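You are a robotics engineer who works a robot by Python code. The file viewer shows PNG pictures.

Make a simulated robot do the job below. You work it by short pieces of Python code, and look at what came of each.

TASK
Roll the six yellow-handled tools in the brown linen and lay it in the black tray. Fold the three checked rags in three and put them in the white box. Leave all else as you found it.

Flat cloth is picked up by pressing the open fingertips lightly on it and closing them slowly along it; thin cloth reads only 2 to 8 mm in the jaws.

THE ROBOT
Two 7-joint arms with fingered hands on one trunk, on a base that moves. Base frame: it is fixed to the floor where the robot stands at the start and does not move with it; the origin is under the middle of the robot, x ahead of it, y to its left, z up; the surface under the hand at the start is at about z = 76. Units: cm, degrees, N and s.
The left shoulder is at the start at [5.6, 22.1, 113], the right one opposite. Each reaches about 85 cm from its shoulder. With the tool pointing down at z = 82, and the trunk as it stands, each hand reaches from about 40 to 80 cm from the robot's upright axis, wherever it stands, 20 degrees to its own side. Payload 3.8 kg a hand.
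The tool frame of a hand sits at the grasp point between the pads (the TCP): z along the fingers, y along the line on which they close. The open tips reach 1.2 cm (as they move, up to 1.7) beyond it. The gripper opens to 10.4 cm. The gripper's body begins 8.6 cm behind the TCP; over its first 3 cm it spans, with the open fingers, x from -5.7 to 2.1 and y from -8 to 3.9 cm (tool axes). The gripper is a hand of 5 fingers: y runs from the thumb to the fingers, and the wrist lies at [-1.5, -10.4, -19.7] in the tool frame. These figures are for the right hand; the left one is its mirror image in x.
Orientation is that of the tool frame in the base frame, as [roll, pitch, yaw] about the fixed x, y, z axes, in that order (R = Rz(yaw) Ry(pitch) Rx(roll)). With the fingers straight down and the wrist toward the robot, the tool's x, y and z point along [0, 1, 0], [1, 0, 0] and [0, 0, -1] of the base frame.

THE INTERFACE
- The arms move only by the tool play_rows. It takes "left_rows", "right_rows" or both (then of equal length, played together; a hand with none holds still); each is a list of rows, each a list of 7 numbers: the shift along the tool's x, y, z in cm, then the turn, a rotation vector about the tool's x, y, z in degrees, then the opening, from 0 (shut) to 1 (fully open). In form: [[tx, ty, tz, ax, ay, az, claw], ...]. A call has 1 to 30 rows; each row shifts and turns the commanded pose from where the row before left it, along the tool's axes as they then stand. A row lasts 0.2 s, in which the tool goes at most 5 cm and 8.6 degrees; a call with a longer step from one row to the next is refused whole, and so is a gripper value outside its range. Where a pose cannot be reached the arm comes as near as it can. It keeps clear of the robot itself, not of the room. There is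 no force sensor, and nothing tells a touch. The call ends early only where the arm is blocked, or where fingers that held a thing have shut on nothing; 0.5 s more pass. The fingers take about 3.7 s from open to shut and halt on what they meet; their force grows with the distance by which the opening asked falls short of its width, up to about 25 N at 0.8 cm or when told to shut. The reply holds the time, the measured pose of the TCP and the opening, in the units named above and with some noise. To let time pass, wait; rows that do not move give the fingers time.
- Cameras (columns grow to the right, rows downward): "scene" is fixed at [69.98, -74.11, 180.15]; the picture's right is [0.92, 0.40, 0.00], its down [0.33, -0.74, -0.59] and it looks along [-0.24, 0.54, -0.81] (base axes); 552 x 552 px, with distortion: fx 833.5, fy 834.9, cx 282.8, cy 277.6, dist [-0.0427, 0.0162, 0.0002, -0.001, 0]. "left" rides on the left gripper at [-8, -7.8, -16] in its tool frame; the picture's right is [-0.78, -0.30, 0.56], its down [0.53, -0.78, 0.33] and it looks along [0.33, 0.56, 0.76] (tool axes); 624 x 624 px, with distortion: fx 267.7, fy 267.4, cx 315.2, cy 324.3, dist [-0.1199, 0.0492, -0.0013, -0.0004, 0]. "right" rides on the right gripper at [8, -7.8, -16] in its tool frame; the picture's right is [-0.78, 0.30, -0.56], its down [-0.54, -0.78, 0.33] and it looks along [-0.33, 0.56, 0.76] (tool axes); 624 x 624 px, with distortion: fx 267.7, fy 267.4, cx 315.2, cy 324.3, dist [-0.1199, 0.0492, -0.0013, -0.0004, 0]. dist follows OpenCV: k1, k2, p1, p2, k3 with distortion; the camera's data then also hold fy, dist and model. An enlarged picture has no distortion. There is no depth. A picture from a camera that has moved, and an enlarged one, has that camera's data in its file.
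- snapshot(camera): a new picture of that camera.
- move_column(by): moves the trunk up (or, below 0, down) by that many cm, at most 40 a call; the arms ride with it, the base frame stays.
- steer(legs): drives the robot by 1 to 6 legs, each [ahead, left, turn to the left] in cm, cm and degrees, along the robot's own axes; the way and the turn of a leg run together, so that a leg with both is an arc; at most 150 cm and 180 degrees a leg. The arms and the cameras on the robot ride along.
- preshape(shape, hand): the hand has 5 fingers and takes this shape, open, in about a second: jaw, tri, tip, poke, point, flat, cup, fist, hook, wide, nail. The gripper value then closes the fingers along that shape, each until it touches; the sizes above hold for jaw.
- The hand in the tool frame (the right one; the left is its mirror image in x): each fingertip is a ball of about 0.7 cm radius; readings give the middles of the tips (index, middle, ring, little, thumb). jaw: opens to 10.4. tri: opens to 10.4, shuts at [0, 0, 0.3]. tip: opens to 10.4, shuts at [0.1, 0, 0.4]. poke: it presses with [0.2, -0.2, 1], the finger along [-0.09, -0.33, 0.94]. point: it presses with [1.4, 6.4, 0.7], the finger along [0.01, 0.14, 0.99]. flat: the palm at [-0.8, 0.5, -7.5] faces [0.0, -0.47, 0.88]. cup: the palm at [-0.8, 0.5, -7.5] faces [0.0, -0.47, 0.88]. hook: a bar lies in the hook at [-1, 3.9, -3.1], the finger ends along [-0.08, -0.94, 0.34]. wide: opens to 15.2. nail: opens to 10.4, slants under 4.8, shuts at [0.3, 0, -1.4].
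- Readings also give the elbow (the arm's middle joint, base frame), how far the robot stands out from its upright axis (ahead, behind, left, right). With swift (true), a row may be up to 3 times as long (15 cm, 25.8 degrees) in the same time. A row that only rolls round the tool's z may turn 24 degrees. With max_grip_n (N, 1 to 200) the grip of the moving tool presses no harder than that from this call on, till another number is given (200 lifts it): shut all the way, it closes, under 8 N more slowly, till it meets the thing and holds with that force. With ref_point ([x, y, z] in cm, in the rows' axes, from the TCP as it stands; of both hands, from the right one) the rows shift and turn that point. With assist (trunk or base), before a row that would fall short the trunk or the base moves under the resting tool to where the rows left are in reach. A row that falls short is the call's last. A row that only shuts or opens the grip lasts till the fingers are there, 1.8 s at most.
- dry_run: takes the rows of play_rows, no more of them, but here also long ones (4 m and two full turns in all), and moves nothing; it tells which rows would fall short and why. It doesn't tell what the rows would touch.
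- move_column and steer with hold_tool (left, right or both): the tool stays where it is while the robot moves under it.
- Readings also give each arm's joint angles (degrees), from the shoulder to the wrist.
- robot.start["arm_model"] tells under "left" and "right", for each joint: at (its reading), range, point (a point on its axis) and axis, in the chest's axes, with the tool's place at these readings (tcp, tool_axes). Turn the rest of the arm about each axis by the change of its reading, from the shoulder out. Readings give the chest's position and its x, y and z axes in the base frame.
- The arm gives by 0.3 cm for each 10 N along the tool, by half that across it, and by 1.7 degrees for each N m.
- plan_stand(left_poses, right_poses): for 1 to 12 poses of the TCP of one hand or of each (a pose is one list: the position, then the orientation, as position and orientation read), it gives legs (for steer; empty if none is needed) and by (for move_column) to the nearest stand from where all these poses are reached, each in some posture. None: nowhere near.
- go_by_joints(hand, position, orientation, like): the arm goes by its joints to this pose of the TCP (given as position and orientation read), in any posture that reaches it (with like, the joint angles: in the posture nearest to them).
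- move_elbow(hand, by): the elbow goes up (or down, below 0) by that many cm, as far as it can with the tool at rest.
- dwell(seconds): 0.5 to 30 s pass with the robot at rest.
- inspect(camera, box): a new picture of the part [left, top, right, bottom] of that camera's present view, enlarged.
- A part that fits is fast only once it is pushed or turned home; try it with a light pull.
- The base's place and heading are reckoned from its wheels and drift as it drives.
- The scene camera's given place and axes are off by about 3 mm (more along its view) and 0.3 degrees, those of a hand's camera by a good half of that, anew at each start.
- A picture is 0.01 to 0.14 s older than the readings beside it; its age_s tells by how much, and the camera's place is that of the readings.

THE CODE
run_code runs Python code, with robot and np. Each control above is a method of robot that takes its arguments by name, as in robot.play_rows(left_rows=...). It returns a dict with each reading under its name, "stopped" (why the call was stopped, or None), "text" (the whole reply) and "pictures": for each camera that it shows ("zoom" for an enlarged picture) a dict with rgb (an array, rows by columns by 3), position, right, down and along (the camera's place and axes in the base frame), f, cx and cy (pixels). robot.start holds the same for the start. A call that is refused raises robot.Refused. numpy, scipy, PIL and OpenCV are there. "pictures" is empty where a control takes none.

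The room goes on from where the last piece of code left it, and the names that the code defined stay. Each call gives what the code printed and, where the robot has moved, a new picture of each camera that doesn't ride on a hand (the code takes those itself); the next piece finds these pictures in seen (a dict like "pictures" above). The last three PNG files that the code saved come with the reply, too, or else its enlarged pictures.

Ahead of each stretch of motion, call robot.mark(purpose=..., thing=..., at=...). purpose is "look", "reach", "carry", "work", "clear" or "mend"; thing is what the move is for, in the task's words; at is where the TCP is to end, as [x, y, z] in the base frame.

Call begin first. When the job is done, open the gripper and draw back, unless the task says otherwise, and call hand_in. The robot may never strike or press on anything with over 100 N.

Request:
begin()

```text
The code runs in /workdir/runs/start0.
clock: 0.0
left_position: [44.36, 18.41, 97.77]
left_orientation: [179.7, 0.2, 89.6]
left_opening: 10.38
left_shape: jaw
left_fingertips: [[-0.61, 5.82, 0.27], [1.09, 5.94, 0.42], [2.82, 6.07, 0.04], [4.23, 5.75, -1.86], [-0.03, -5.87, 0.2]]
left_joint angles: [49.2, 52.0, -27.7, 136.5, 47.8, -102.6, 51.9]
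left_elbow: [19.8, 44.3, 100.1]
right_position: [43.14, -18.85, 92.95]
right_orientation: [179.8, 0.1, 89.7]
right_opening: 10.38
right_shape: jaw
right_fingertips: [[0.6, 5.79, 0.35], [-1.09, 5.99, 0.4], [-2.82, 5.94, 0.03], [-4.33, 5.66, -1.91], [0.06, -5.91, 0.18]]
right_joint angles: [25.7, 28.9, -12.0, 139.8, 22.9, -110.1, 31.2]
right_elbow: [15.71, -35.71, 88.99]
trunk travel left (down, up): [-21.0, 24.7]
robot x, y, heading: [0.05, -0.1, 0.2]
stands out: [52.0, 32.0, 52.0, 43.0]
chest position: [1.66, -0.0, 113.64]
chest axes: [[0.9872, 0.0, -0.1598], [0.0, 1.0, 0.0], [0.1598, 0.0, 0.9872]]
at 0 s; pictures: scene
```

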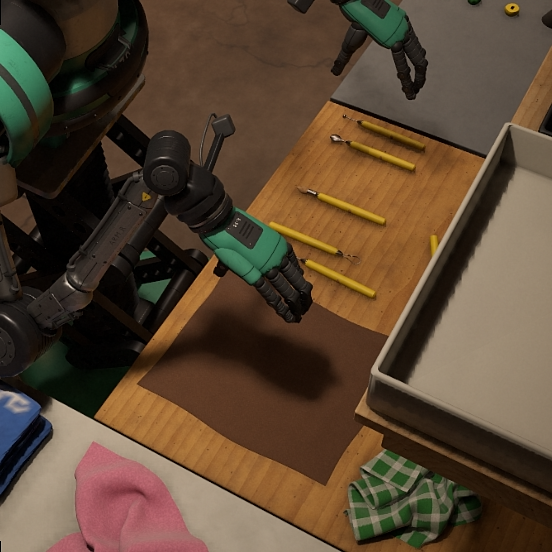

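```python
import json
from PIL import Image
print({k:(v if k not in('pictures',) else list(v.keys())) for k,v in robot.start.items() if k!='text'})
def save(p,name):
    Image.fromarray(np.asarray(p['rgb']).astype('uint8')).save(name)
for c in ['left','right']:
    r=robot.snapshot(camera=c)
    print(r['text'])
    p=r['pictures'][c]
    print({k:v for k,v in p.items() if k!='rgb'})
    save(p,c+'.png')
```

```text
{'stopped': None, 'clock': 0.0, 'left_position': [44.36, 18.41, 97.77], 'left_orientation': [179.7, 0.2, 89.6], 'left_opening': 10.38, 'left_shape': 'jaw', 'left_fingertips': [[-0.61, 5.82, 0.27], [1.09, 5.94, 0.42], [2.82, 6.07, 0.04], [4.23, 5.75, -1.86], [-0.03, -5.87, 0.2]], 'left_joint angles': [49.2, 52.0, -27.7, 136.5, 47.8, -102.6, 51.9], 'left_elbow': [19.8, 44.3, 100.1], 'right_position': [43.14, -18.85, 92.95], 'right_orientation': [179.8, 0.1, 89.7], 'right_opening': 10.38, 'right_shape': 'jaw', 'right_fingertips': [[0.6, 5.79, 0.35], [-1.09, 5.99, 0.4], [-2.82, 5.94, 0.03], [-4.33, 5.66, -1.91], [0.06, -5.91, 0.18]], 'right_joint angles': [25.7, 28.9, -12.0, 139.8, 22.9, -110.1, 31.2], 'right_elbow': [15.71, -35.71, 88.99], 'trunk travel left (down, up)': [-21.0, 24.7], 'robot x, y, heading': [0.05, -0.1, 0.2], 'stands out': [52.0, 32.0, 52.0, 43.0], 'chest position': [1.66, -0.0, 113.64], 'chest axes': [[0.9872, 0.0, -0.1598], [0.0, 1.0, 0.0], [0.1598, 0.0, 0.9872]], 'pictures': ['scene', 'right', 'left'], 'arm_model': {'left': {'at': [49.21, 52.0, -27.73, 136.49, 47.79, -102.6, 51.92], 'range': [[-66.0, 170.0], [-23.0, 147.0], [-147.0, 147.0], [2.0, 144.0], [-164.0, 164.0], [-115.0, 115.0], [-172.0, 172.0]], 'point': [[3.97, 15.21, 0.02], [3.97, 22.11, 0.02], [8.06, 29.01, -3.5], [20.12, 44.27, -10.44], [25.54, 37.2, -4.16], [31.14, 20.05, 8.96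], [35.12, 20.01, 5.17]], 'axis': [[0.0, -1.0, 0.0], [0.6531, 0.0, 0.7573], [-0.4662, -0.788, 0.402], [0.2244, -0.5449, -0.8079], [-0.2511, 0.7687, -0.5882], [-0.5467, -0.6141, -0.5692], [-0.7248, 0.0067, 0.6889]], 'slides': [False, False, False, False, False, False, False], 'tcp': [44.67, 18.41, -8.78], 'tool_axes': [[0.0071, 1.0, -0.0023], [0.9864, -0.0066, 0.1643], [0.1643, -0.0034, -0.9864]]}, 'right': {'at': [25.65, 28.91, -11.98, 139.76, 22.85, -110.08, 31.22], 'range': [[-66.0, 170.0], [-23.0, 147.0], [-147.0, 147.0], [2.0, 144.0], [-164.0, 164.0], [-115.0, 115.0], [-172.0, 172.0]], 'point': [[3.97, -15.21, 0.02], [3.97, -22.11, 0.02], [7.29, -26.35, -6.89], [17.78, -35.69, -22.03], [23.83, -31.1, -14.21], [30.71, -20.25, 4.03], [34.69, -20.28, 0.23]], 'axis': [[0.0, -1.0, 0.0], [-0.9013, 0.0, -0.4331], [0.3791, -0.4834, -0.789], [-0.0178, -0.8564, 0.5161], [0.3083, 0.4863, 0.8176], [0.353, -0.8566, 0.3764], [0.7238, -0.0049, -0.69]], 'slides': [False, False, False, False, False, False, False], 'tcp': [44.23, -18.85, -13.74], 'tool_axes': [[0.0054, 1.0, -0.0014], [0.9866, -0.0051, 0.1628], [0.1628, -0.0023, -0.9867]]}}}
taken
{'position': array([ 36.46,  10.49, 113.75]), 'right': array([-0.2982, -0.7764, -0.5553]), 'down': array([-0.7719,  0.5383, -0.3381]), 'along': array([ 0.5614,  0.3279, -0.7597]), 'f': 267.7, 'cx': 315.2, 'cy': 324.3, 'fy': 267.4, 'dist': array([-0.1199,  0.0492, -0.0013, -0.0004,  0.    ]), 'model': 'radial', 'age_s': 0.041}
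taken
{'position': array([ 35.35, -10.75, 108.88]), 'right': array([ 0.2906, -0.776 ,  0.5597]), 'down': array([-0.7783, -0.532 , -0.3335]), 'along': array([ 0.5566, -0.3387, -0.7586]), 'f': 267.7, 'cx': 315.2, 'cy': 324.3, 'fy': 267.4, 'dist': array([-0.1199,  0.0492, -0.0013, -0.0004,  0.    ]), 'model': 'radial', 'age_s': 0.028}
at 0 s; pictures: left.png, right.png
```

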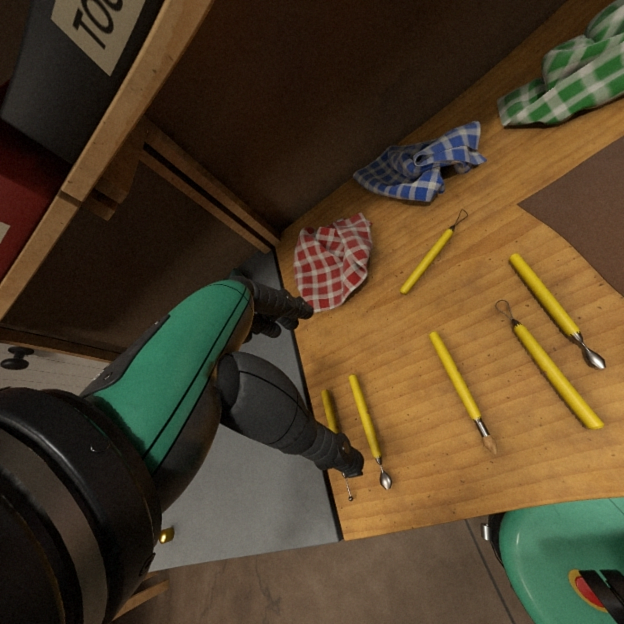

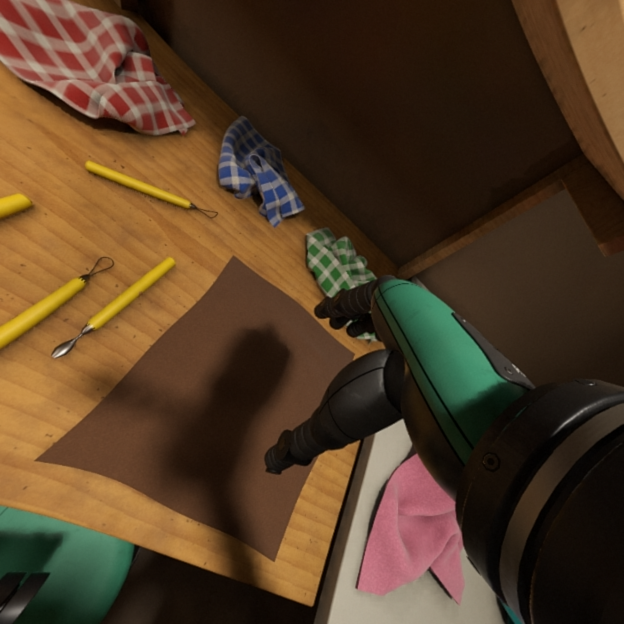

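```python
import cv2
from scipy.spatial.transform import Rotation as Rot
def Kd(p):
    K=np.array([[p['f'],0,p['cx']],[0,p.get('fy',p['f']),p['cy']],[0,0,1.]])
    d=np.array(p['dist'],float) if p.get('dist') is not None else np.zeros(5)
    return K,d
def Rc(p):
    M=np.array([p['right'],p['down'],p['along']],float)
    u,s,vt=np.linalg.svd(M); return u@vt
def proj(p,X):
    X=np.atleast_2d(np.array(X,float)); K,d=Kd(p)
    c=(X-np.array(p['position']))@Rc(p).T
    x=c[:,0]/c[:,2]; y=c[:,1]/c[:,2]; r2=x*x+y*y
    k=1+d[0]*r2+d[1]*r2**2+d[4]*r2**3
    xd=x*k+2*d[2]*x*y+d[3]*(r2+2*x*x); yd=y*k+d[2]*(r2+2*y*y)+2*d[3]*x*y
    o=np.stack([K[0,0]*xd+K[0,2],K[1,1]*yd+K[1,2]],1)
    o[(c[:,2]<=0)|(r2>4)]=-1000
    return o
def ray(p,uv):
    K,d=Kd(p)
    n=cv2.undistortPointsIter(np.array([[uv]],float),K,d,None,None,(3,100,1e-9))[0,0]
    v=Rc(p).T@np.array([n[0],n[1],1]); return v/np.linalg.norm(v)
def onz(p,uv,z):
    v=ray(p,uv); o=np.array(p['position']); return o+v*(z-o[2])/v[2]
def tri(obs):
    A=np.zeros((3,3));b=np.zeros(3)
    for p,uv in obs:
        v=ray(p,uv);M=np.eye(3)-np.outer(v,v);A+=M;b+=M@np.array(p['position'])
    X=np.linalg.solve(A,b)
    return X.round(2),[round(float(np.linalg.norm(np.cross(X-np.array(p['position']),ray(p,uv)))),2) for p,uv in obs]
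def ortho(p,z,xr=(25,100),yr=(-50,40),s=10,grid=5,gain=1.0):
    # top of picture = +x, left = +y
    H=int((xr[1]-xr[0])*s);W=int((yr[1]-yr[0])*s)
    xs=xr[1]-(np.arange(H)+.5)/s; ys=yr[1]-(np.arange(W)+.5)/s
    X,Y=np.meshgrid(xs,ys,indexing='ij')
    uv=proj(p,np.stack([X.ravel(),Y.ravel(),np.full(X.size,z)],1)).reshape(H,W,2).astype('float32')
    im=cv2.remap(np.asarray(p['rgb']).astype('uint8'),uv[...,0],uv[...,1],cv2.INTER_CUBIC)
    im=np.clip(im.astype(float)*gain,0,255).astype('uint8')
    if grid:
        ov=im.copy()
        for x in np.arange(np.ceil(xr[0]/grid)*grid,xr[1],grid):
            r=int((xr[1]-x)*s);cv2.line(ov,(0,r),(W,r),(0,255,255),1);cv2.putText(im,'%g'%x,(2,r-2),0,.4,(255,255,255),1);cv2.putText(ov,'%g'%x,(2,r-2),0,.4,(255,255,255),1)
        for y in np.arange(np.ceil(yr[0]/grid)*grid,yr[1],grid):
            c=int((yr[1]-y)*s);cv2.line(ov,(c,0),(c,H),(0,255,255),1);cv2.putText(im,'%g'%y,(c+2,12),0,.4,(255,255,255),1);cv2.putText(ov,'%g'%y,(c+2,12),0,.4,(255,255,255),1)
        im=cv2.addWeighted(im,.72,ov,.28,0)
    return im
def sv(im,name): Image.fromarray(im).save(name)
def snap(c): return robot.snapshot(camera=c)['pictures'][c]
S0=snap('scene');L0=snap('left');R0=snap('right')
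sv(ortho(S0,76),'a.png');sv(ortho(L0,76),'b.png');sv(ortho(R0,76),'c.png')
print(robot.start['text'])
```

```text
clock: 0.0
left_position: [44.36, 18.41, 97.77]
left_orientation: [179.7, 0.2, 89.6]
left_opening: 10.38
left_shape: jaw
left_fingertips: [[-0.61, 5.82, 0.27], [1.09, 5.94, 0.42], [2.82, 6.07, 0.04], [4.23, 5.75, -1.86], [-0.03, -5.87, 0.2]]
left_joint angles: [49.2, 52.0, -27.7, 136.5, 47.8, -102.6, 51.9]
left_elbow: [19.8, 44.3, 100.1]
right_position: [43.14, -18.85, 92.95]
right_orientation: [179.8, 0.1, 89.7]
right_opening: 10.38
right_shape: jaw
right_fingertips: [[0.6, 5.79, 0.35], [-1.09, 5.99, 0.4], [-2.82, 5.94, 0.03], [-4.33, 5.66, -1.91], [0.06, -5.91, 0.18]]
right_joint angles: [25.7, 28.9, -12.0, 139.8, 22.9, -110.1, 31.2]
right_elbow: [15.71, -35.71, 88.99]
trunk travel left (down, up): [-21.0, 24.7]
robot x, y, heading: [0.05, -0.1, 0.2]
stands out: [52.0, 32.0, 52.0, 43.0]
chest position: [1.66, -0.0, 113.64]
chest axes: [[0.9872, 0.0, -0.1598], [0.0, 1.0, 0.0], [0.1598, 0.0, 0.9872]]
at 0 s; pictures: a.png, b.png, c.png
```

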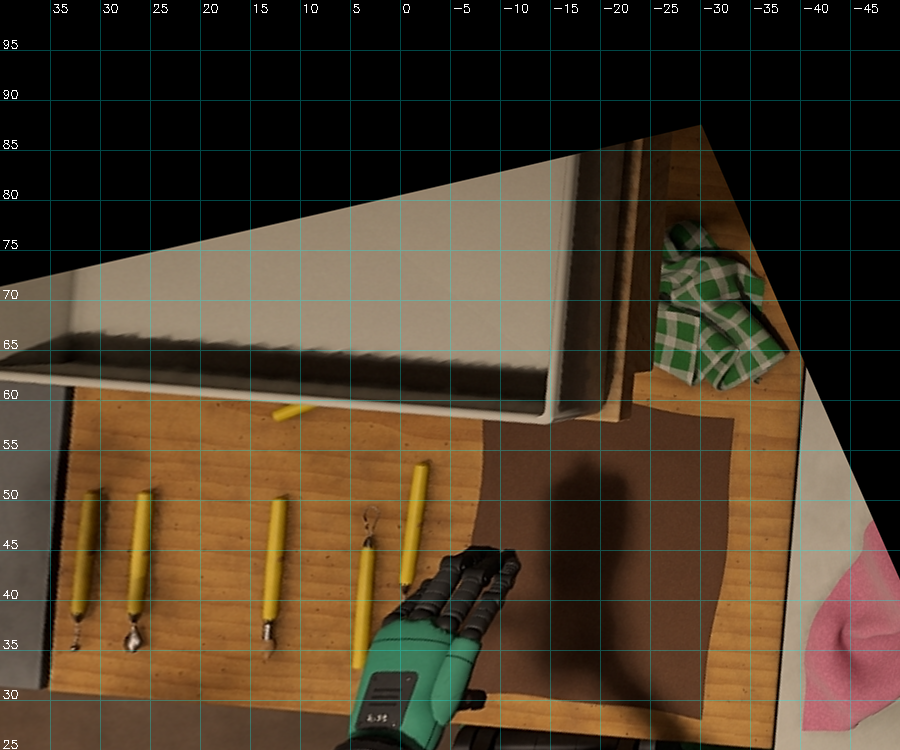

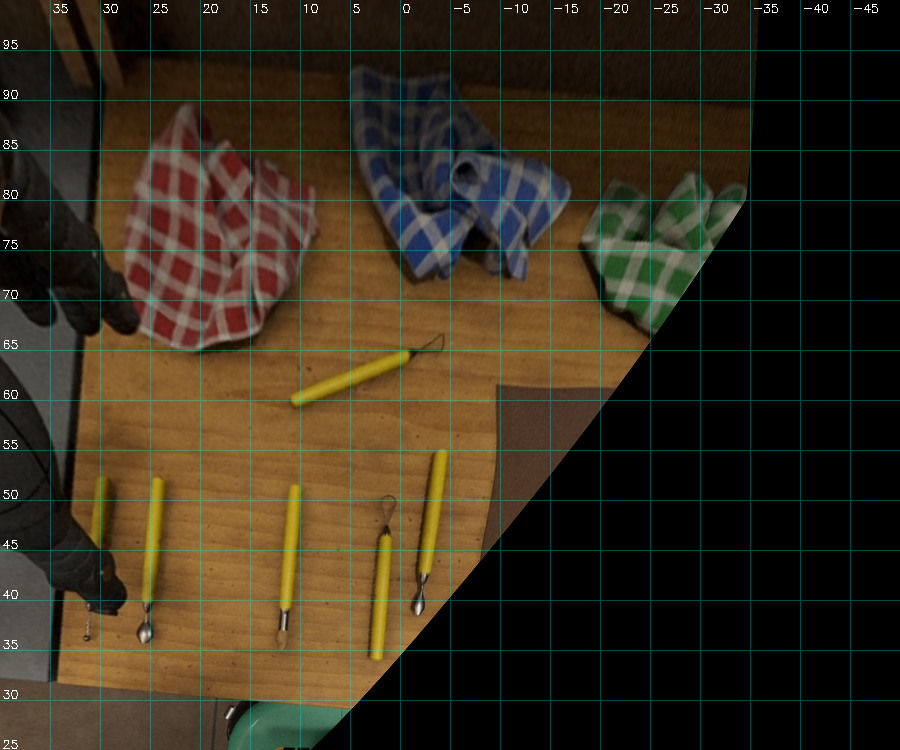

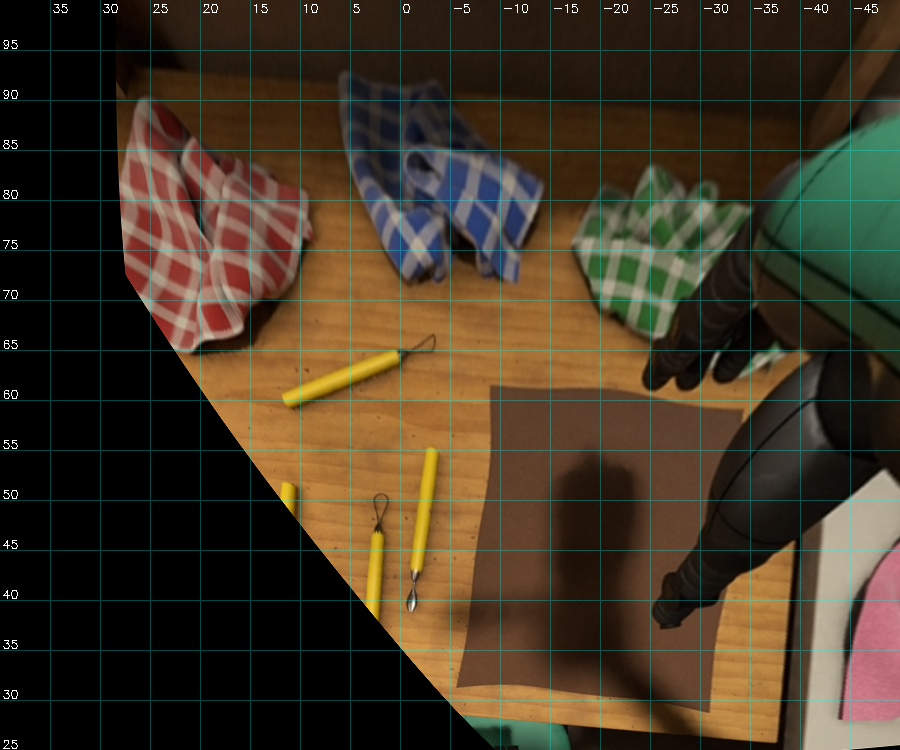

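```python
def insp(c,box):
    return robot.inspect(camera=c,box=box)['pictures']['zoom']
Z1=insp('scene',[400,0,552,200]);Z2=insp('left',[0,0,300,300]);Z3=insp('right',[350,0,624,350])
for z in (Z1,Z2,Z3): print(z['rgb'].shape,{k:v for k,v in z.items() if k!='rgb'})
def bright(p,g=0.6):
    return (255*(np.asarray(p['rgb'])/255.)**g).astype('uint8')
sv(bright(Z1),'a.png');sv(bright(Z2),'b.png');sv(bright(Z3),'c.png')
```

```text
(552, 552, 3) {'position': array([ 69.98, -74.11, 180.15]), 'right': array([0.9155, 0.4023, 0.    ]), 'down': array([ 0.3255, -0.7408, -0.5876]), 'along': array([-0.2364,  0.5379, -0.8092]), 'f': 2275.5, 'cx': -225.7, 'cy': 763.7, 'age_s': 0.068}
(624, 624, 3) {'position': array([ 36.46,  10.49, 113.75]), 'right': array([-0.2982, -0.7764, -0.5553]), 'down': array([-0.7719,  0.5383, -0.3381]), 'along': array([ 0.5614,  0.3279, -0.7597]), 'f': 519.3, 'cx': 653.4, 'cy': 669.8, 'age_s': 0.041}
(624, 624, 3) {'position': array([ 35.35, -10.75, 108.88]), 'right': array([ 0.2906, -0.776 ,  0.5597]), 'down': array([-0.7783, -0.532 , -0.3335]), 'along': array([ 0.5566, -0.3387, -0.7586]), 'f': 447.9, 'cx': 28.7, 'cy': 576.7, 'age_s': 0.028}
at 0 s; pictures: a.png, b.png, c.png
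```

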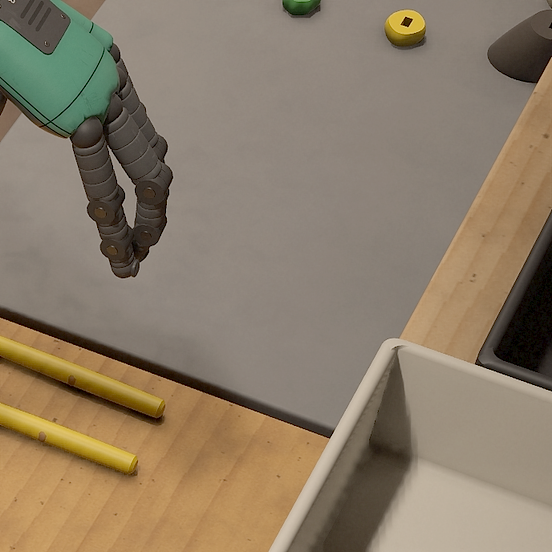

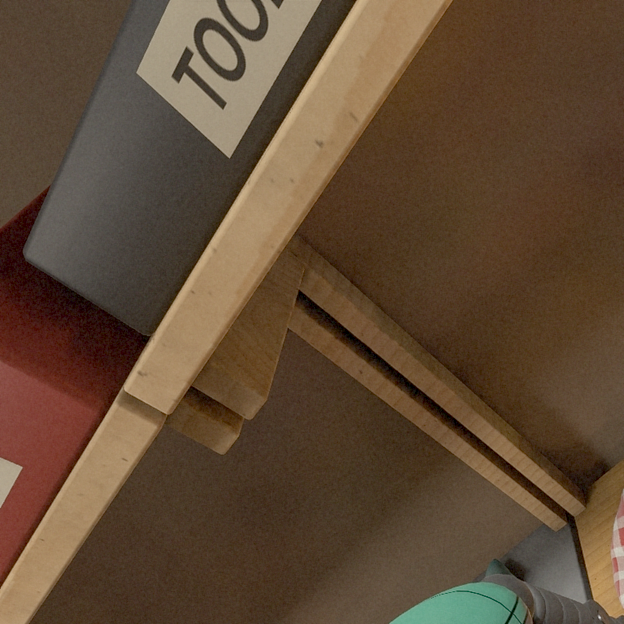

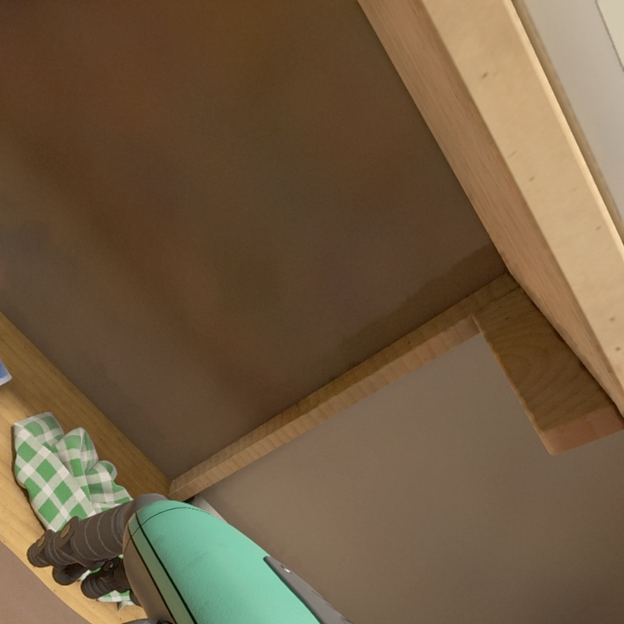

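```python
print('linen NR',tri([(S0,(138.5,384)),(R0,(276,560))]))
print('linen FR',tri([(S0,(327,484)),(R0,(354,354))]))
print('linen FL',tri([(L0,(518,204)),(R0,(234,257))]))
print('table NL',tri([(S0,(330,100)),(L0,(345,540))]))
print('table NR',tri([(S0,(95,417)),(R0,(313,606))]))
Z4=insp('scene',[320,320,552,552]);Z5=insp('scene',[260,80,460,320]);Z6=insp('right',[470,0,624,280])
sv(bright(Z4),'a.png');sv(bright(Z5),'b.png');sv(bright(Z6),'c.png')
```

```text
linen NR (array([ 28.94, -30.55,  77.08]), [0.16, 0.16])
linen FR (array([ 58.34, -33.56,  76.93]), [0.1, 0.1])
linen FL (array([60.81, -9.36, 76.65]), [0.07, 0.07])
table NL (array([32.12, 32.7 , 78.42]), [0.14, 0.14])
table NR (array([ 25.8 , -37.27,  76.65]), [0.13, 0.13])
at 0 s; pictures: a.png, b.png, c.png
```

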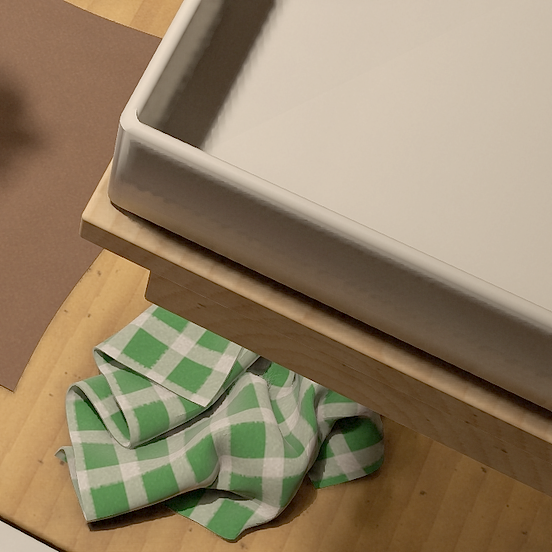

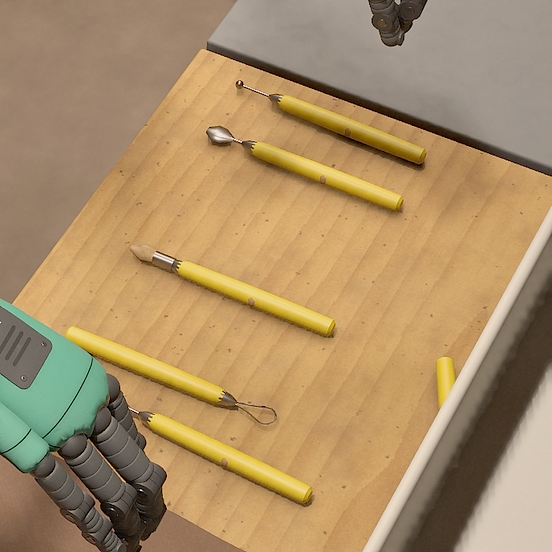

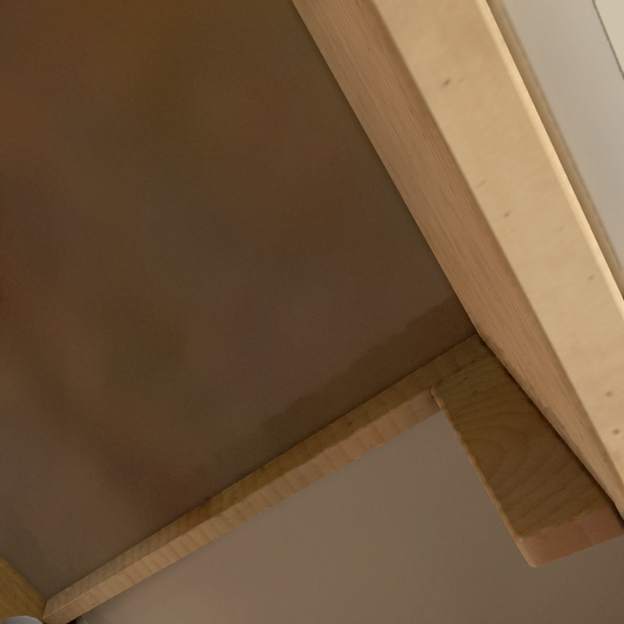

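```python
print('bracket low front outer',tri([(Z4,(146,299)),(Z6,(532,568))]))
for z in (108,110,112,114,116):
    print(z,'shelf corner top',onz(Z4,(81,215),z).round(1),'edge R cam',onz(Z6,(487,0),z).round(1),onz(Z6,(624,298),z).round(1),'Lcam top',onz(Z2,(125,390),z).round(1),'scene edge',onz(Z1,(400,337),z).round(1),onz(Z1,(552,50),z).round(1))
# back posts
print('post R foot',onz(R0,(398,277),76.5),'post L foot',onz(L0,(278,245),76.5))
print('table front', onz(S0,(330,100),76.5),onz(S0,(95,417),76.5),onz(L0,(345,540),76.5),onz(R0,(313,606),76.5))
```

```text
bracket low front outer (array([ 65.24, -40.5 , 108.48]), [0.02, 0.02])
108 shelf corner top [ 61.5 -37.9 108. ] edge R cam [ 29.4  -9.1 108. ] [ 29.6  -7.1 108. ] Lcam top [622.7 389.4 108. ] scene edge [ 65.3   7.2 108. ] [ 67.   30.7 108. ]
110 shelf corner top [ 61.8 -38.9 110. ] edge R cam [ 43.  -12.9 110. ] [ 42.7 -15.4 110. ] Lcam top [418.8 257.6 110. ] scene edge [ 65.4   4.9 110. ] [ 67.1  27.8 110. ]
112 shelf corner top [ 62.  -39.9 112. ] edge R cam [ 56.6 -16.6 112. ] [ 55.7 -23.8 112. ] Lcam top [214.9 125.8 112. ] scene edge [ 65.5   2.7 112. ] [ 67.2  24.9 112. ]
114 shelf corner top [ 62.2 -40.9 114. ] edge R cam [ 70.2 -20.4 114. ] [ 68.8 -32.2 114. ] Lcam top [ 11.  -6. 114.] scene edge [ 65.7   0.4 114. ] [ 67.3  22.  114. ]
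116 shelf corner top [ 62.5 -41.9 116. ] edge R cam [ 83.9 -24.1 116. ] [ 81.9 -40.6 116. ] Lcam top [-192.9 -137.8  116. ] scene edge [ 65.8  -1.8 116. ] [ 67.4  19.1 116. ]
post R foot [ 84.09386198 -40.89310419  76.5       ] post L foot [90.04723765 28.17628277 76.5       ]
table front [31.51578172 34.81745182 76.5       ] [ 25.58929888 -37.21552325  76.5       ] [31.76252542 33.81628516 76.5       ] [ 25.88830795 -37.3438325   76.5       ]
at 0 s; pictures: none, as the robot has not moved
```

```python
zs=113.2
b=onz(Z4,(112,203),zs);print('box base FR',b)
for z in (118,120,121,122,124): print(z,'rim FR',onz(Z4,(122,120),z).round(1),'rim FL',onz(Z1,(388,340),z).round(1),'tray rim FR',onz(Z1,(477,362),z).round(1),'tray rim FL (L cam)')
# tray front face from left cam: plane x
def onplane(p,uv,n,d):
    v=ray(p,uv);o=np.array(p['position']);return o+v*(d-n@o)/(n@v)
th=np.radians(-4.8);ex=np.array([np.cos(th),np.sin(th),0]);ey=np.array([-np.sin(th),np.cos(th),0])
d0=ex@np.array([62.1,-40.5,0])
print('shelf left top corner',onplane(Z2,(125,390),ex,d0),'bottom',onplane(Z2,(168,414),ex,d0))
for off in (1,2,3): print(off,'tray top-left',onplane(Z2,(24,257),ex,d0+off).round(1),'bottom-left',onplane(Z2,(148,335),ex,d0+off).round(1))
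ZT=76.6
tools={'ball':((278,100),(424,156),(240,84)),'spoonL':((253,149),(401,203),(206,132)),'brush':((178,267),(333,328),(130,248)),'loop':((222,397),(68,333),(277,417)),'spoon':((152,420),(310,496),None)}
for k,(a,b_,c) in tools.items(): print(k,onz(Z5,a,ZT+.6).round(1),onz(Z5,b_,ZT+.6).round(1),None if c is None else onz(Z5,c,ZT+.4).round(1))
ZL=insp('left',[300,190,624,514]);ZR=insp('right',[0,110,300,410])
sv(bright(ZL,.8),'a.png');sv(bright(ZR,.8),'b.png')
```

```text
box base FR [ 63.05363588 -39.51973156 113.2       ]
118 rim FR [ 62.7 -38.7 118. ] rim FL [ 65.5  -4.4 118. ] tray rim FR [ 69.   -4.3 118. ] tray rim FL (L cam)
120 rim FR [ 63.  -39.9 120. ] rim FL [ 65.7  -6.7 120. ] tray rim FR [ 69.   -6.5 120. ] tray rim FL (L cam)
121 rim FR [ 63.1 -40.4 121. ] rim FL [ 65.7  -7.8 121. ] tray rim FR [ 69.   -7.6 121. ] tray rim FL (L cam)
122 rim FR [ 63.2 -41.  122. ] rim FL [ 65.8  -8.9 122. ] tray rim FR [ 69.1  -8.7 122. ] tray rim FL (L cam)
124 rim FR [ 63.4 -42.1 124. ] rim FL [ 66.  -11.2 124. ] tray rim FR [ 69.1 -11.  124. ] tray rim FL (L cam)
shelf left top corner [ 68.09890566  30.93906222 113.4396905 ] bottom [ 68.09800733  30.92836425 111.82713469]
1 tray top-left [ 68.9  28.2 117.6] bottom-left [ 68.9  28.2 113.7]
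2 tray top-left [ 69.9  28.8 117.7] bottom-left [ 69.9  28.8 113.7]
3 tray top-left [ 71.   29.4 117.8] bottom-left [ 71.   29.3 113.7]
ball [39.  30.8 77.2] [51.2 29.5 77.2] [35.7 31.4 77. ]
spoonL [39.2 25.1 77.2] [51.1 24.3 77.2] [35.2 25.5 77. ]
brush [38.5 11.9 77.2] [50.6 11.  77.2] [34.6 12.3 77. ]
loop [45.7  2.2 77.2] [33.8  3.1 77.2] [49.7  2.2 77. ]
spoon [42.1 -1.6 77.2] [54.  -3.1 77.2] None
at 0 s; pictures: a.png, b.png
```

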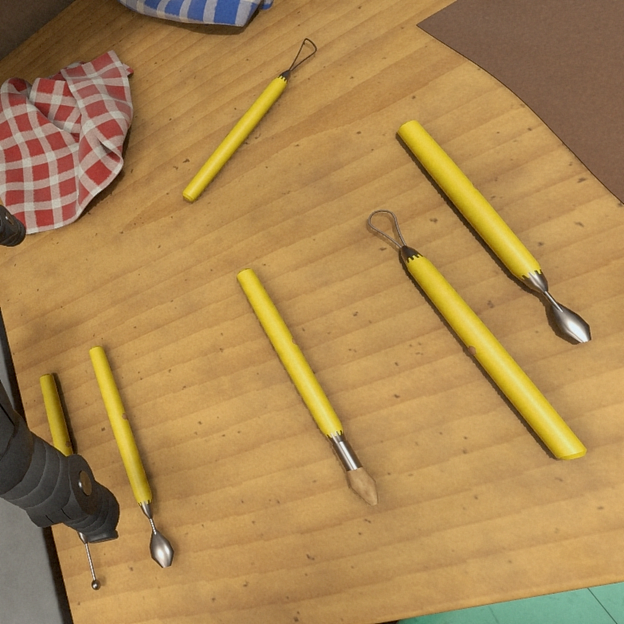

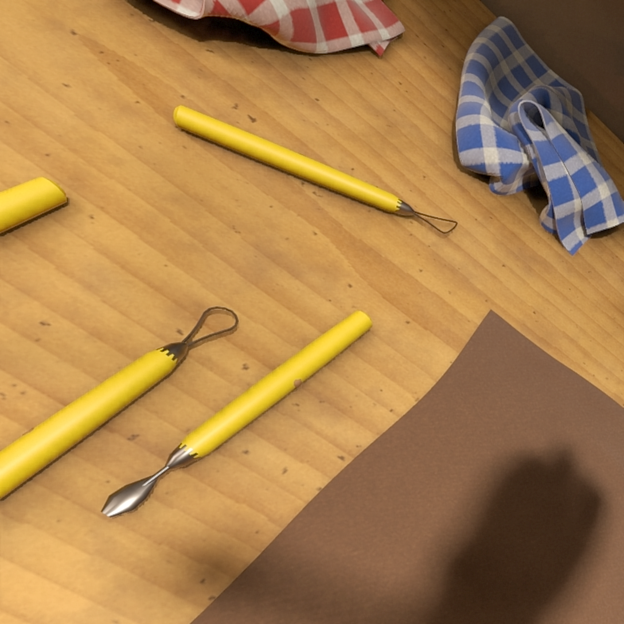

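```python
from scipy.optimize import least_squares
AM=robot.start['arm_model']
Rt0=np.array([[0,1,0],[1,0,0],[0,0,-1.]]).T
def ori(yaw=0,pitch=0,roll=0):
    return Rot.from_euler('z',yaw,degrees=True).as_matrix()@Rot.from_euler('y',-pitch,degrees=True).as_matrix()@Rot.from_euler('x',roll,degrees=True).as_matrix()@Rt0
def rpy(R): return Rot.from_matrix(R).as_euler('xyz',degrees=True)
def fromrpy(a): return Rot.from_euler('xyz',a,degrees=True).as_matrix()
def rodr(a,t):
    K=np.array([[0,-a[2],a[1]],[a[2],0,-a[0]],[-a[1],a[0],0]]);return np.eye(3)+np.sin(t)*K+(1-np.cos(t))*K@K
AX={h:[np.array(a)/np.linalg.norm(a) for a in AM[h]['axis']] for h in AM}
def fk(h,q,chest):
    m=AM[h];R=np.eye(3);t=np.zeros(3);pts=[]
    for i in range(7):
        p=np.array(m['point'][i]);pts.append(R@p+t)
        Ri=rodr(AX[h][i],np.radians(q[i]-m['at'][i]))
        t=R@(p-Ri@p)+t;R=R@Ri
    cp,cR=chest
    return cp+cR@(R@np.array(m['tcp'])+t),cR@R@np.array(m['tool_axes']).T,[cp+cR@p for p in pts]
def chest_of(r): return np.array(r['chest position']),np.array(r['chest axes']).T
CH0=chest_of(robot.start)
def ik(h,P,R,chest,q0=None,wq=0.002,margin=3):
    m=AM[h];lo=np.array(m['range'])[:,0]+margin;hi=np.array(m['range'])[:,1]-margin
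    q0=np.clip(np.array(m['at'] if q0 is None else q0,float),lo+.1,hi-.1)
    def f(q):
        p,Rr,_=fk(h,q,chest)
        return np.r_[p-P,Rot.from_matrix(R.T@Rr).as_rotvec()*20,(q-q0)*wq]
    s=least_squares(f,q0,bounds=(lo,hi),max_nfev=80)
    return s.x,np.linalg.norm(s.fun[:6]),fk(h,s.x,chest)[2]
def shifted(ch,dx=0,dy=0,dz=0,dth=0):
    Rz=Rot.from_euler('z',dth,degrees=True).as_matrix()
    return Rz@ch[0]+np.array([dx,dy,dz]),Rz@ch[1]
def show(h,P,yaw,pitch,ch,roll=0,q0=None):
    q,e,pts=ik(h,np.array(P,float),ori(yaw,pitch,roll),ch,q0)
    print(h[0],P,yaw,pitch,roll,'err %.2f'%e,q.round(0),'elbow',pts[3].round(0),'wrist',pts[5].round(0));return q
for dx,dy in ((0,0),(-10,-10),(-14,-15)):
    ch=shifted(CH0,dx,dy);print('base',dx,dy)
    show('right',[47,-2.2,77],83,0,ch);show('right',[41,2.6,77],86,0,ch);show('right',[44,11.5,77],86,0,ch);show('right',[62,5,77],20,0,ch)
    show('left',[44,11.5,77],-94,0,ch);show('left',[44,24.7,77],-94,0,ch);show('left',[44,30,77],-96,0,ch);show('left',[62,5,77],20,0,ch)
    show('right',[40,-19,78],-6,0,ch);show('left',[40,-19,78],-6,0,ch)
    show('right',[32,-28,77],-6,0,ch);show('left',[34,-9,77],-6,0,ch)
    show('right',[46,-29,79],-6,-40,ch);show('left',[48,-10,79],-6,-40,ch)
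```

```text
base 0 0
r [47, -2.2, 77] 83 0 0 err 0.00 [ 32.  13. -27.  97.  52. -87. -48.] elbow [ 19. -28.  88.] wrist [ 47. -13.  97.]
r [41, 2.6, 77] 86 0 0 err 0.00 [ 28.  14. -35. 106.  49. -85. -41.] elbow [ 17. -27.  87.] wrist [42. -8. 97.]
r [44, 11.5, 77] 86 0 0 err 0.00 [ 37.   0. -40.  89.  43. -82. -40.] elbow [ 21. -20.  88.] wrist [45.  1. 97.]
r [62, 5, 77] 20 0 0 err 0.00 [ 49.  -4. -37.  69.  10. -67.  17.] elbow [ 26. -19.  92.] wrist [53.  0. 97.]
l [44, 11.5, 77] -94 0 0 err 0.00 [ 34.  37. -33. 102.  76. -82. -59.] elbow [18. 38. 92.] wrist [46. 22. 97.]
l [44, 24.7, 77] -94 0 0 err 0.00 [ 25.  44. -16.  97.  83. -91. -75.] elbow [14. 42. 93.] wrist [46. 35. 97.]
l [44, 30, 77] -96 0 0 err 0.00 [ 24.  46. -10.  91.  85. -96. -83.] elbow [14. 43. 94.] wrist [47. 40. 97.]
l [62, 5, 77] 20 0 0 err 0.00 [ 57.  12. -57.  76.  11. -83.  68.] elbow [28. 26. 95.] wrist [52.  3. 97.]
r [40, -19, 78] -6 0 0 err 0.00 [ -2.  33. -17. 137.   5. -84.  40.] elbow [  4. -37.  88.] wrist [ 29. -19.  98.]
l [40, -19, 78] -6 0 0 err 0.00 [ 51.  -7. -77.  90.   4. -95.  73.] elbow [25. 16. 92.] wrist [ 30. -16.  98.]
r [32, -28, 77] -6 0 0 err 2.60 [-27.  18.  15. 141.  20. -72.  11.] elbow [ -8. -32.  89.] wrist [ 24. -30.  96.]
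l [34, -9, 77] -6 0 0 err 0.00 [  42.   12.  -79.  117.   -1. -101.   74.] elbow [22. 25. 89.] wrist [24. -6. 97.]
r [46, -29, 79] -6 -40 0 err 0.00 [  36.   33.  -16.   92.   40. -112.   22.] elbow [ 19. -38.  92.] wrist [ 51. -31. 101.]
l [48, -10, 79] -6 -40 0 err 0.00 [  65.  -10.  -54.   55.   40. -100.   43.] elbow [30. 15. 99.] wrist [ 53.  -9. 101.]
base -10 -10
r [47, -2.2, 77] 83 0 0 err 0.00 [ 53.  -8. -26.  56.  44. -78. -57.] elbow [ 18. -27.  94.] wrist [ 47. -13.  97.]
r [41, 2.6, 77] 86 0 0 err 0.00 [ 47.  -8. -34.  68.  43. -79. -49.] elbow [ 15. -26.  92.] wrist [42. -8. 97.]
r [44, 11.5, 77] 86 0 0 err 0.03 [ 70. -20. -55.  30.  67. -60. -52.] elbow [ 20. -20. 102.] wrist [45.  1. 97.]
r [62, 5, 77] 20 0 0 err 4.19 [ 81. -20. -88.  15.  60. -34.  28.] elbow [ 21. -19. 105.] wrist [48. -3. 96.]
l [44, 11.5, 77] -94 0 0 err 0.00 [ 48.  31. -26.  71.  77. -92. -80.] elbow [14. 26. 95.] wrist [46. 22. 97.]
l [44, 24.7, 77] -94 0 0 err 0.00 [ 52.  37. -20.  54.  77. -99. -97.] elbow [14. 29. 97.] wrist [46. 35. 97.]
l [44, 30, 77] -96 0 0 err 0.01 [  60.   37.  -21.   39.   74. -102. -110.] elbow [ 16.  29. 100.] wrist [47. 40. 97.]
l [62, 5, 77] 20 0 0 err 0.00 [ 67.  11. -51.  48.  18. -65.  53.] elbow [21. 15. 99.] wrist [52.  3. 97.]
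r [40, -19, 78] -6 0 0 err 0.00 [ 25.  17. -34. 113.  -1. -88.  43.] elbow [  6. -39.  86.] wrist [ 29. -19.  98.]
l [40, -19, 78] -6 0 0 err 0.00 [ 52.   8. -66.  93.  10. -85.  61.] elbow [16. 13. 92.] wrist [ 30. -16.  98.]
r [32, -28, 77] -6 0 0 err 0.00 [  3.  32. -20. 132.   4. -83.  40.] elbow [ -4. -47.  87.] wrist [ 21. -28.  97.]
l [34, -9, 77] -6 0 0 err 0.00 [ 41.  28. -62. 117.   9. -87.  61.] elbow [11. 23. 91.] wrist [24. -6. 97.]
r [46, -29, 79] -6 -40 0 err 0.00 [  56.   11.  -20.   62.   24. -107.   19.] elbow [ 19. -37.  95.] wrist [ 51. -31. 101.]
l [48, -10, 79] -6 -40 0 err 0.03 [ 80. -13. -44.  18.  38. -88.  19.] elbow [ 23.   3. 106.] wrist [ 53.  -9. 101.]
base -14 -15
r [47, -2.2, 77] 83 0 0 err 0.42 [ 77. -20. -28.  12.  53. -62. -69.] elbow [ 18. -26. 105.] wrist [ 47. -13.  97.]
r [41, 2.6, 77] 86 0 0 err 0.01 [ 60. -20. -29.  40.  41. -71. -57.] elbow [ 14. -26.  98.] wrist [42. -8. 97.]
r [44, 11.5, 77] 86 0 0 err 4.18 [ 80. -20. -90.  27. 104. -42. -51.] elbow [ 17. -24. 104.] wrist [40. -3. 97.]
r [62, 5, 77] 20 0 0 err 9.07 [ 81. -20. -90.  17.  53. -29.  36.] elbow [ 17. -24. 105.] wrist [43. -7. 96.]
l [44, 11.5, 77] -94 0 0 err 0.01 [ 58.  27. -25.  49.  73. -95. -93.] elbow [13. 19. 98.] wrist [46. 22. 97.]
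l [44, 24.7, 77] -94 0 0 err 0.80 [  77.   29.  -29.   11.   71.  -96. -119.] elbow [ 17.  20. 105.] wrist [45. 35. 97.]
l [44, 30, 77] -96 0 0 err 2.64 [  77.   34.  -37.   11.   78.  -95. -124.] elbow [ 16.  22. 106.] wrist [43. 38. 98.]
l [62, 5, 77] 20 0 0 err 0.10 [ 80.   1. -49.  13.  24. -48.  39.] elbow [ 20.   5. 105.] wrist [52.  3. 97.]
r [40, -19, 78] -6 0 0 err 0.00 [ 34.   9. -38. 100.  -4. -87.  44.] elbow [  6. -40.  87.] wrist [ 29. -19.  98.]
l [40, -19, 78] -6 0 0 err 0.00 [ 53.  13. -61.  92.  14. -81.  55.] elbow [13. 11. 93.] wrist [ 30. -16.  98.]
r [32, -28, 77] -6 0 0 err 0.00 [ 15.  24. -30. 123.   0. -86.  42.] elbow [ -3. -48.  86.] wrist [ 21. -28.  97.]
l [34, -9, 77] -6 0 0 err 0.00 [ 40.  33. -56. 115.  15. -80.  54.] elbow [ 6. 21. 92.] wrist [24. -6. 97.]
r [46, -29, 79] -6 -40 0 err 0.01 [ 68.   2. -21.  39.  20. -98.  18.] elbow [ 18. -37. 100.] wrist [ 50. -31. 101.]
l [48, -10, 79] -6 -40 0 err 1.46 [ 84. -10. -48.  11.  44. -83.  13.] elbow [ 19.  -0. 107.] wrist [ 51.  -8. 101.]
at 0 s; pictures: none, as the robot has not moved
```

```python
from scipy.spatial.transform import Slerp
LAST=robot.start
CP={h:[np.array(LAST[h+'_position'],float),fromrpy(LAST[h+'_orientation']),1.0] for h in('left','right')}
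def sync(h=None):
    for k in ([h] if h else ['left','right']):
        CP[k][0]=np.array(LAST[k+'_position'],float);CP[k][1]=fromrpy(LAST[k+'_orientation'])
def W(P=None,R=None,o=None,v=18,T=None): return dict(P=P,R=R,o=o,v=v,T=T)
def fill(h,wps):
    P,R,o=CP[h];out=[]
    for w in wps:
        P2=P if w['P'] is None else np.array(w['P'],float);R2=R if w['R'] is None else w['R'];o2=o if w['o'] is None else w['o']
        ang=np.degrees(Rot.from_matrix(R.T@R2).magnitude())
        T=max(np.linalg.norm(P2-P)/w['v'],ang/38,abs(o2-o)*3.7,w['T'] or 0,0.02)
        out.append([P2,R2,o2,T]);P,R,o=P2,R2,o2
    return out
def sample(h,f,n,sm):
    P0,R0_,o0=CP[h];ts=np.r_[0,np.cumsum([x[3] for x in f])]
    Ps=np.array([P0]+[x[0] for x in f]);os_=np.array([o0]+[x[2] for x in f]);sl=Slerp(ts,Rot.from_matrix(np.array([R0_]+[x[1] for x in f])))
    res=[]
    for i in range(1,n+1):
        tt=np.clip(i*.2-np.linspace(0,sm,9),0,ts[-1])
        res.append((np.array([np.interp(tt,ts,Ps[:,k]).mean() for k in range(3)]),sl(tt).mean().as_matrix(),float(np.interp(tt,ts,os_).mean())))
    return res
def torows(h,poses):
    P,R,_=CP[h];rows=[]
    for P2,R2,o in poses:
        rows.append([float(x) for x in np.r_[R.T@(P2-P),np.degrees(Rot.from_matrix(R.T@R2).as_rotvec()),min(1,max(0,o))]]);P,R=P2,R2
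    return rows
def plan(left=None,right=None,sm=.4,lock=False):
    F={h:fill(h,w) for h,w in(('left',left),('right',right)) if w}
    if lock:
        for a,b in zip(F['left'],F['right']): a[3]=b[3]=max(a[3],b[3])
    n=int(np.ceil((max(sum(x[3] for x in f) for f in F.values())+sm)/.2-1e-6))
    return {h:sample(h,f,n,sm) for h,f in F.items()},n
def tips(h,r=None):
    r=r or LAST
    return np.array(r[h+'_position'])+np.array(r[h+'_fingertips'])@fromrpy(r[h+'_orientation']).T
def rep(hs=('left','right')):
    for h in hs:
        e=Rot.from_matrix(fromrpy(LAST[h+'_orientation'])@CP[h][1].T).as_rotvec()
        print(h,'pos',LAST[h+'_position'],'err',(np.array(LAST[h+'_position'])-CP[h][0]).round(2),np.degrees(e).round(1),'open',LAST[h+'_opening'],'q',LAST[h+'_joint angles'],'elbow',LAST[h+'_elbow'])
        print('   tips',LAST[h+'_fingertips'])
def go(left=None,right=None,sm=.4,lock=False,dry=False,quiet=False,**kw):
    global LAST
    S,n=plan(left,right,sm,lock)
    if dry:
        rows={h+'_rows':torows(h,S[h][::max(1,int(np.ceil(n/29)))]+S[h][-1:]) for h in S}
        print(n,'rows;',robot.dry_run(**rows)['text']);return S
    k=int(np.ceil(n/30));step=int(np.ceil(n/k))
    for i in range(0,n,step):
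        rows={h+'_rows':torows(h,S[h][i:i+step]) for h in S}
        LAST=robot.play_rows(**rows,**kw)
        for h in S: CP[h]=list(S[h][min(n,i+step)-1])
        if LAST['stopped']:
            print('STOPPED',LAST['stopped'],LAST['text']);
            for h in S: sync(h)
            return False
    if not quiet: print('t',LAST['clock']);rep(S.keys())
    return True
def shape(s,h):
    global LAST
    LAST=robot.preshape(shape=s,hand=h);CP[h][2]=1.0
    print(h,s,LAST[h+'_opening'],LAST[h+'_fingertips'])
def mark(p,t,at): robot.mark(purpose=p,thing=t,at=[float(round(x,1)) for x in at])
# tools from the right/left pictures
for nm,z,a,b in (('spoon',ZR,(187,451),(364,318)),('wire',ZR,(401,207),(178,114)),('spoon',ZL,(531,277),(407,129)),('loop',ZL,(412,258),(570,452)),('brush',ZL,(333,435),(245,274)),('spoonL',ZL,(143,501),(96,350)),('wire',ZL,(283,80),(189,196))):
    A=onz(z,a,77.2);B=onz(z,b,77.2);print(nm,A.round(2),B.round(2),np.degrees(np.arctan2(*(B-A)[1::-1])).round(1))
print(tri([(ZR,(187,451)),(ZL,(531,277)),(Z5,(152,420))]),tri([(ZR,(364,318)),(ZL,(407,129)),(Z5,(310,496))]))
go(right=[W([47,-2.3,84],ori(83),.3)],dry=True);
```

```text
spoon [42.56 -1.92 77.2 ] [54.18 -3.57 77.2 ] -8.1
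wire [63.35 -0.54 77.2 ] [58.99 10.58 77.2 ] 111.4
spoon [42.25 -1.91 77.2 ] [53.93 -3.54 77.2 ] -7.9
loop [46.14  1.73 77.2 ] [34.29  2.65 77.2 ] 175.5
brush [38.93 11.59 77.2 ] [50.65 10.45 77.2 ] -5.5
spoonL [39.74 24.84 77.2 ] [51.32 23.62 77.2 ] -6.0
wire [63.38 -0.51 77.2 ] [59.01 10.57 77.2 ] 111.6
(array([42.29, -1.89, 77.59]), [0.22, 0.15, 0.1]) (array([53.96, -3.49, 77.47]), [0.15, 0.15, 0.16])
15 rows; every row is in reach
right fingertips at the last pose, as now bent (base frame): [[47.1, 3.5, 83.7], [48.8, 3.4, 83.6], [50.5, 3.2, 84.0], [52.0, 2.8, 85.9], [46.3, -8.2, 83.9]]
at 0 s; pictures: scene
```

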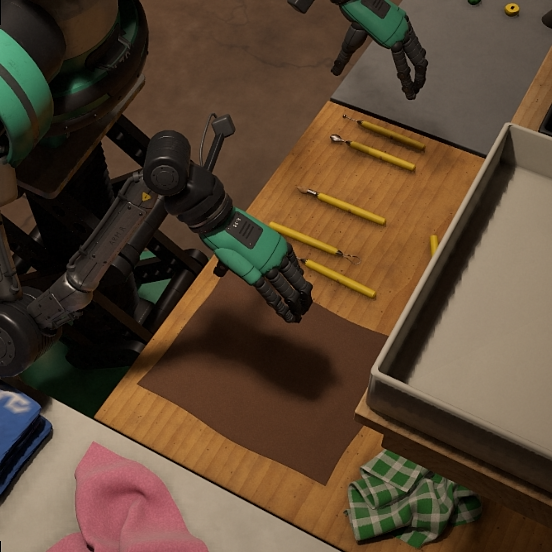

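```python
mark('reach','yellow-handled tool (spoon tip)',[47.2,-2.6,77])
shape('nail','right')
go(right=[W([47.0,-2.7,82.5],ori(82),.23)])
R1=snap('right');sv(bright(R1,.8),'a.png')
print(tips('right').round(2))
```

```text
right nail 10.32 [[0.12, 5.75, 0.26], [-0.91, -0.27, -4.19], [-2.45, -0.74, -5.02], [-3.74, -0.88, -5.49], [0.06, -5.91, 0.18]]
t 4.8
right pos [46.96, -2.72, 82.57] err [-0.04 -0.02  0.07] [-0.1  0.1  0. ] open 2.37 q [40.1, 20.8, -32.4, 102.0, 60.6, -87.2, -38.3] elbow [22.0, -31.0, 90.4]
   tips [[0.21, 1.82, -1.32], [-0.91, -0.39, -4.69], [-2.47, -0.7, -5.59], [-3.67, -0.78, -6.19], [0.14, -2.12, -1.52]]
[[47.01 -0.89 83.89]
 [47.82 -3.23 87.26]
 [49.32 -3.75 88.16]
 [50.5  -3.99 88.75]
 [46.53 -4.8  84.09]]
at 5 s; pictures: scene, a.png
```

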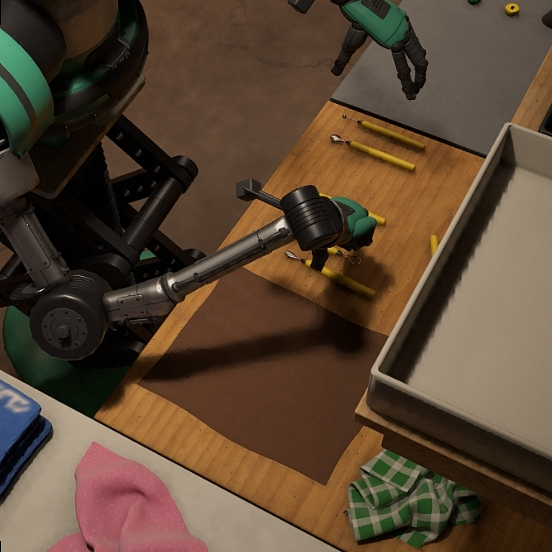

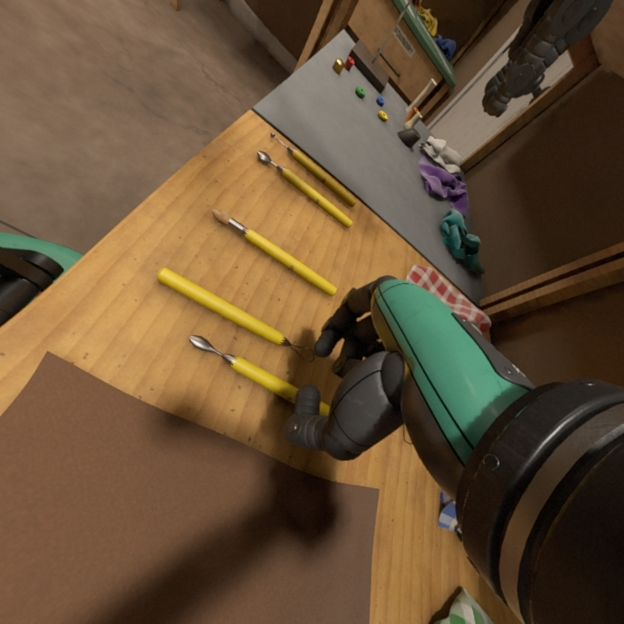

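```python
Za=insp('right',[150,240,400,490]);im=bright(Za,.7)
for t in tips('right')[[0,4]]:
    u=proj(Za,t)[0];cv2.circle(im,(int(u[0]),int(u[1])),3,(255,0,0),-1)
sv(im,'a.png')
Zb=insp('scene',[260,180,400,320]);sv(bright(Zb,.7),'b.png')
print('linen NL',tri([(R0,(36,460)),(R1,(48,352))]),'FL',tri([(R0,(234,257)),(R1,(378.5,489)),(L0,(518,204))]))
sv(ortho(R1,77.4,(28,62),(-14,16),25,2),'c.png')
```

```text
linen NL (array([31.32, -5.87, 76.27]), [0.08, 0.08]) FL (array([60.71, -9.27, 76.83]), [0.12, 0.09, 0.06])
at 5 s; pictures: a.png, b.png, c.png
```

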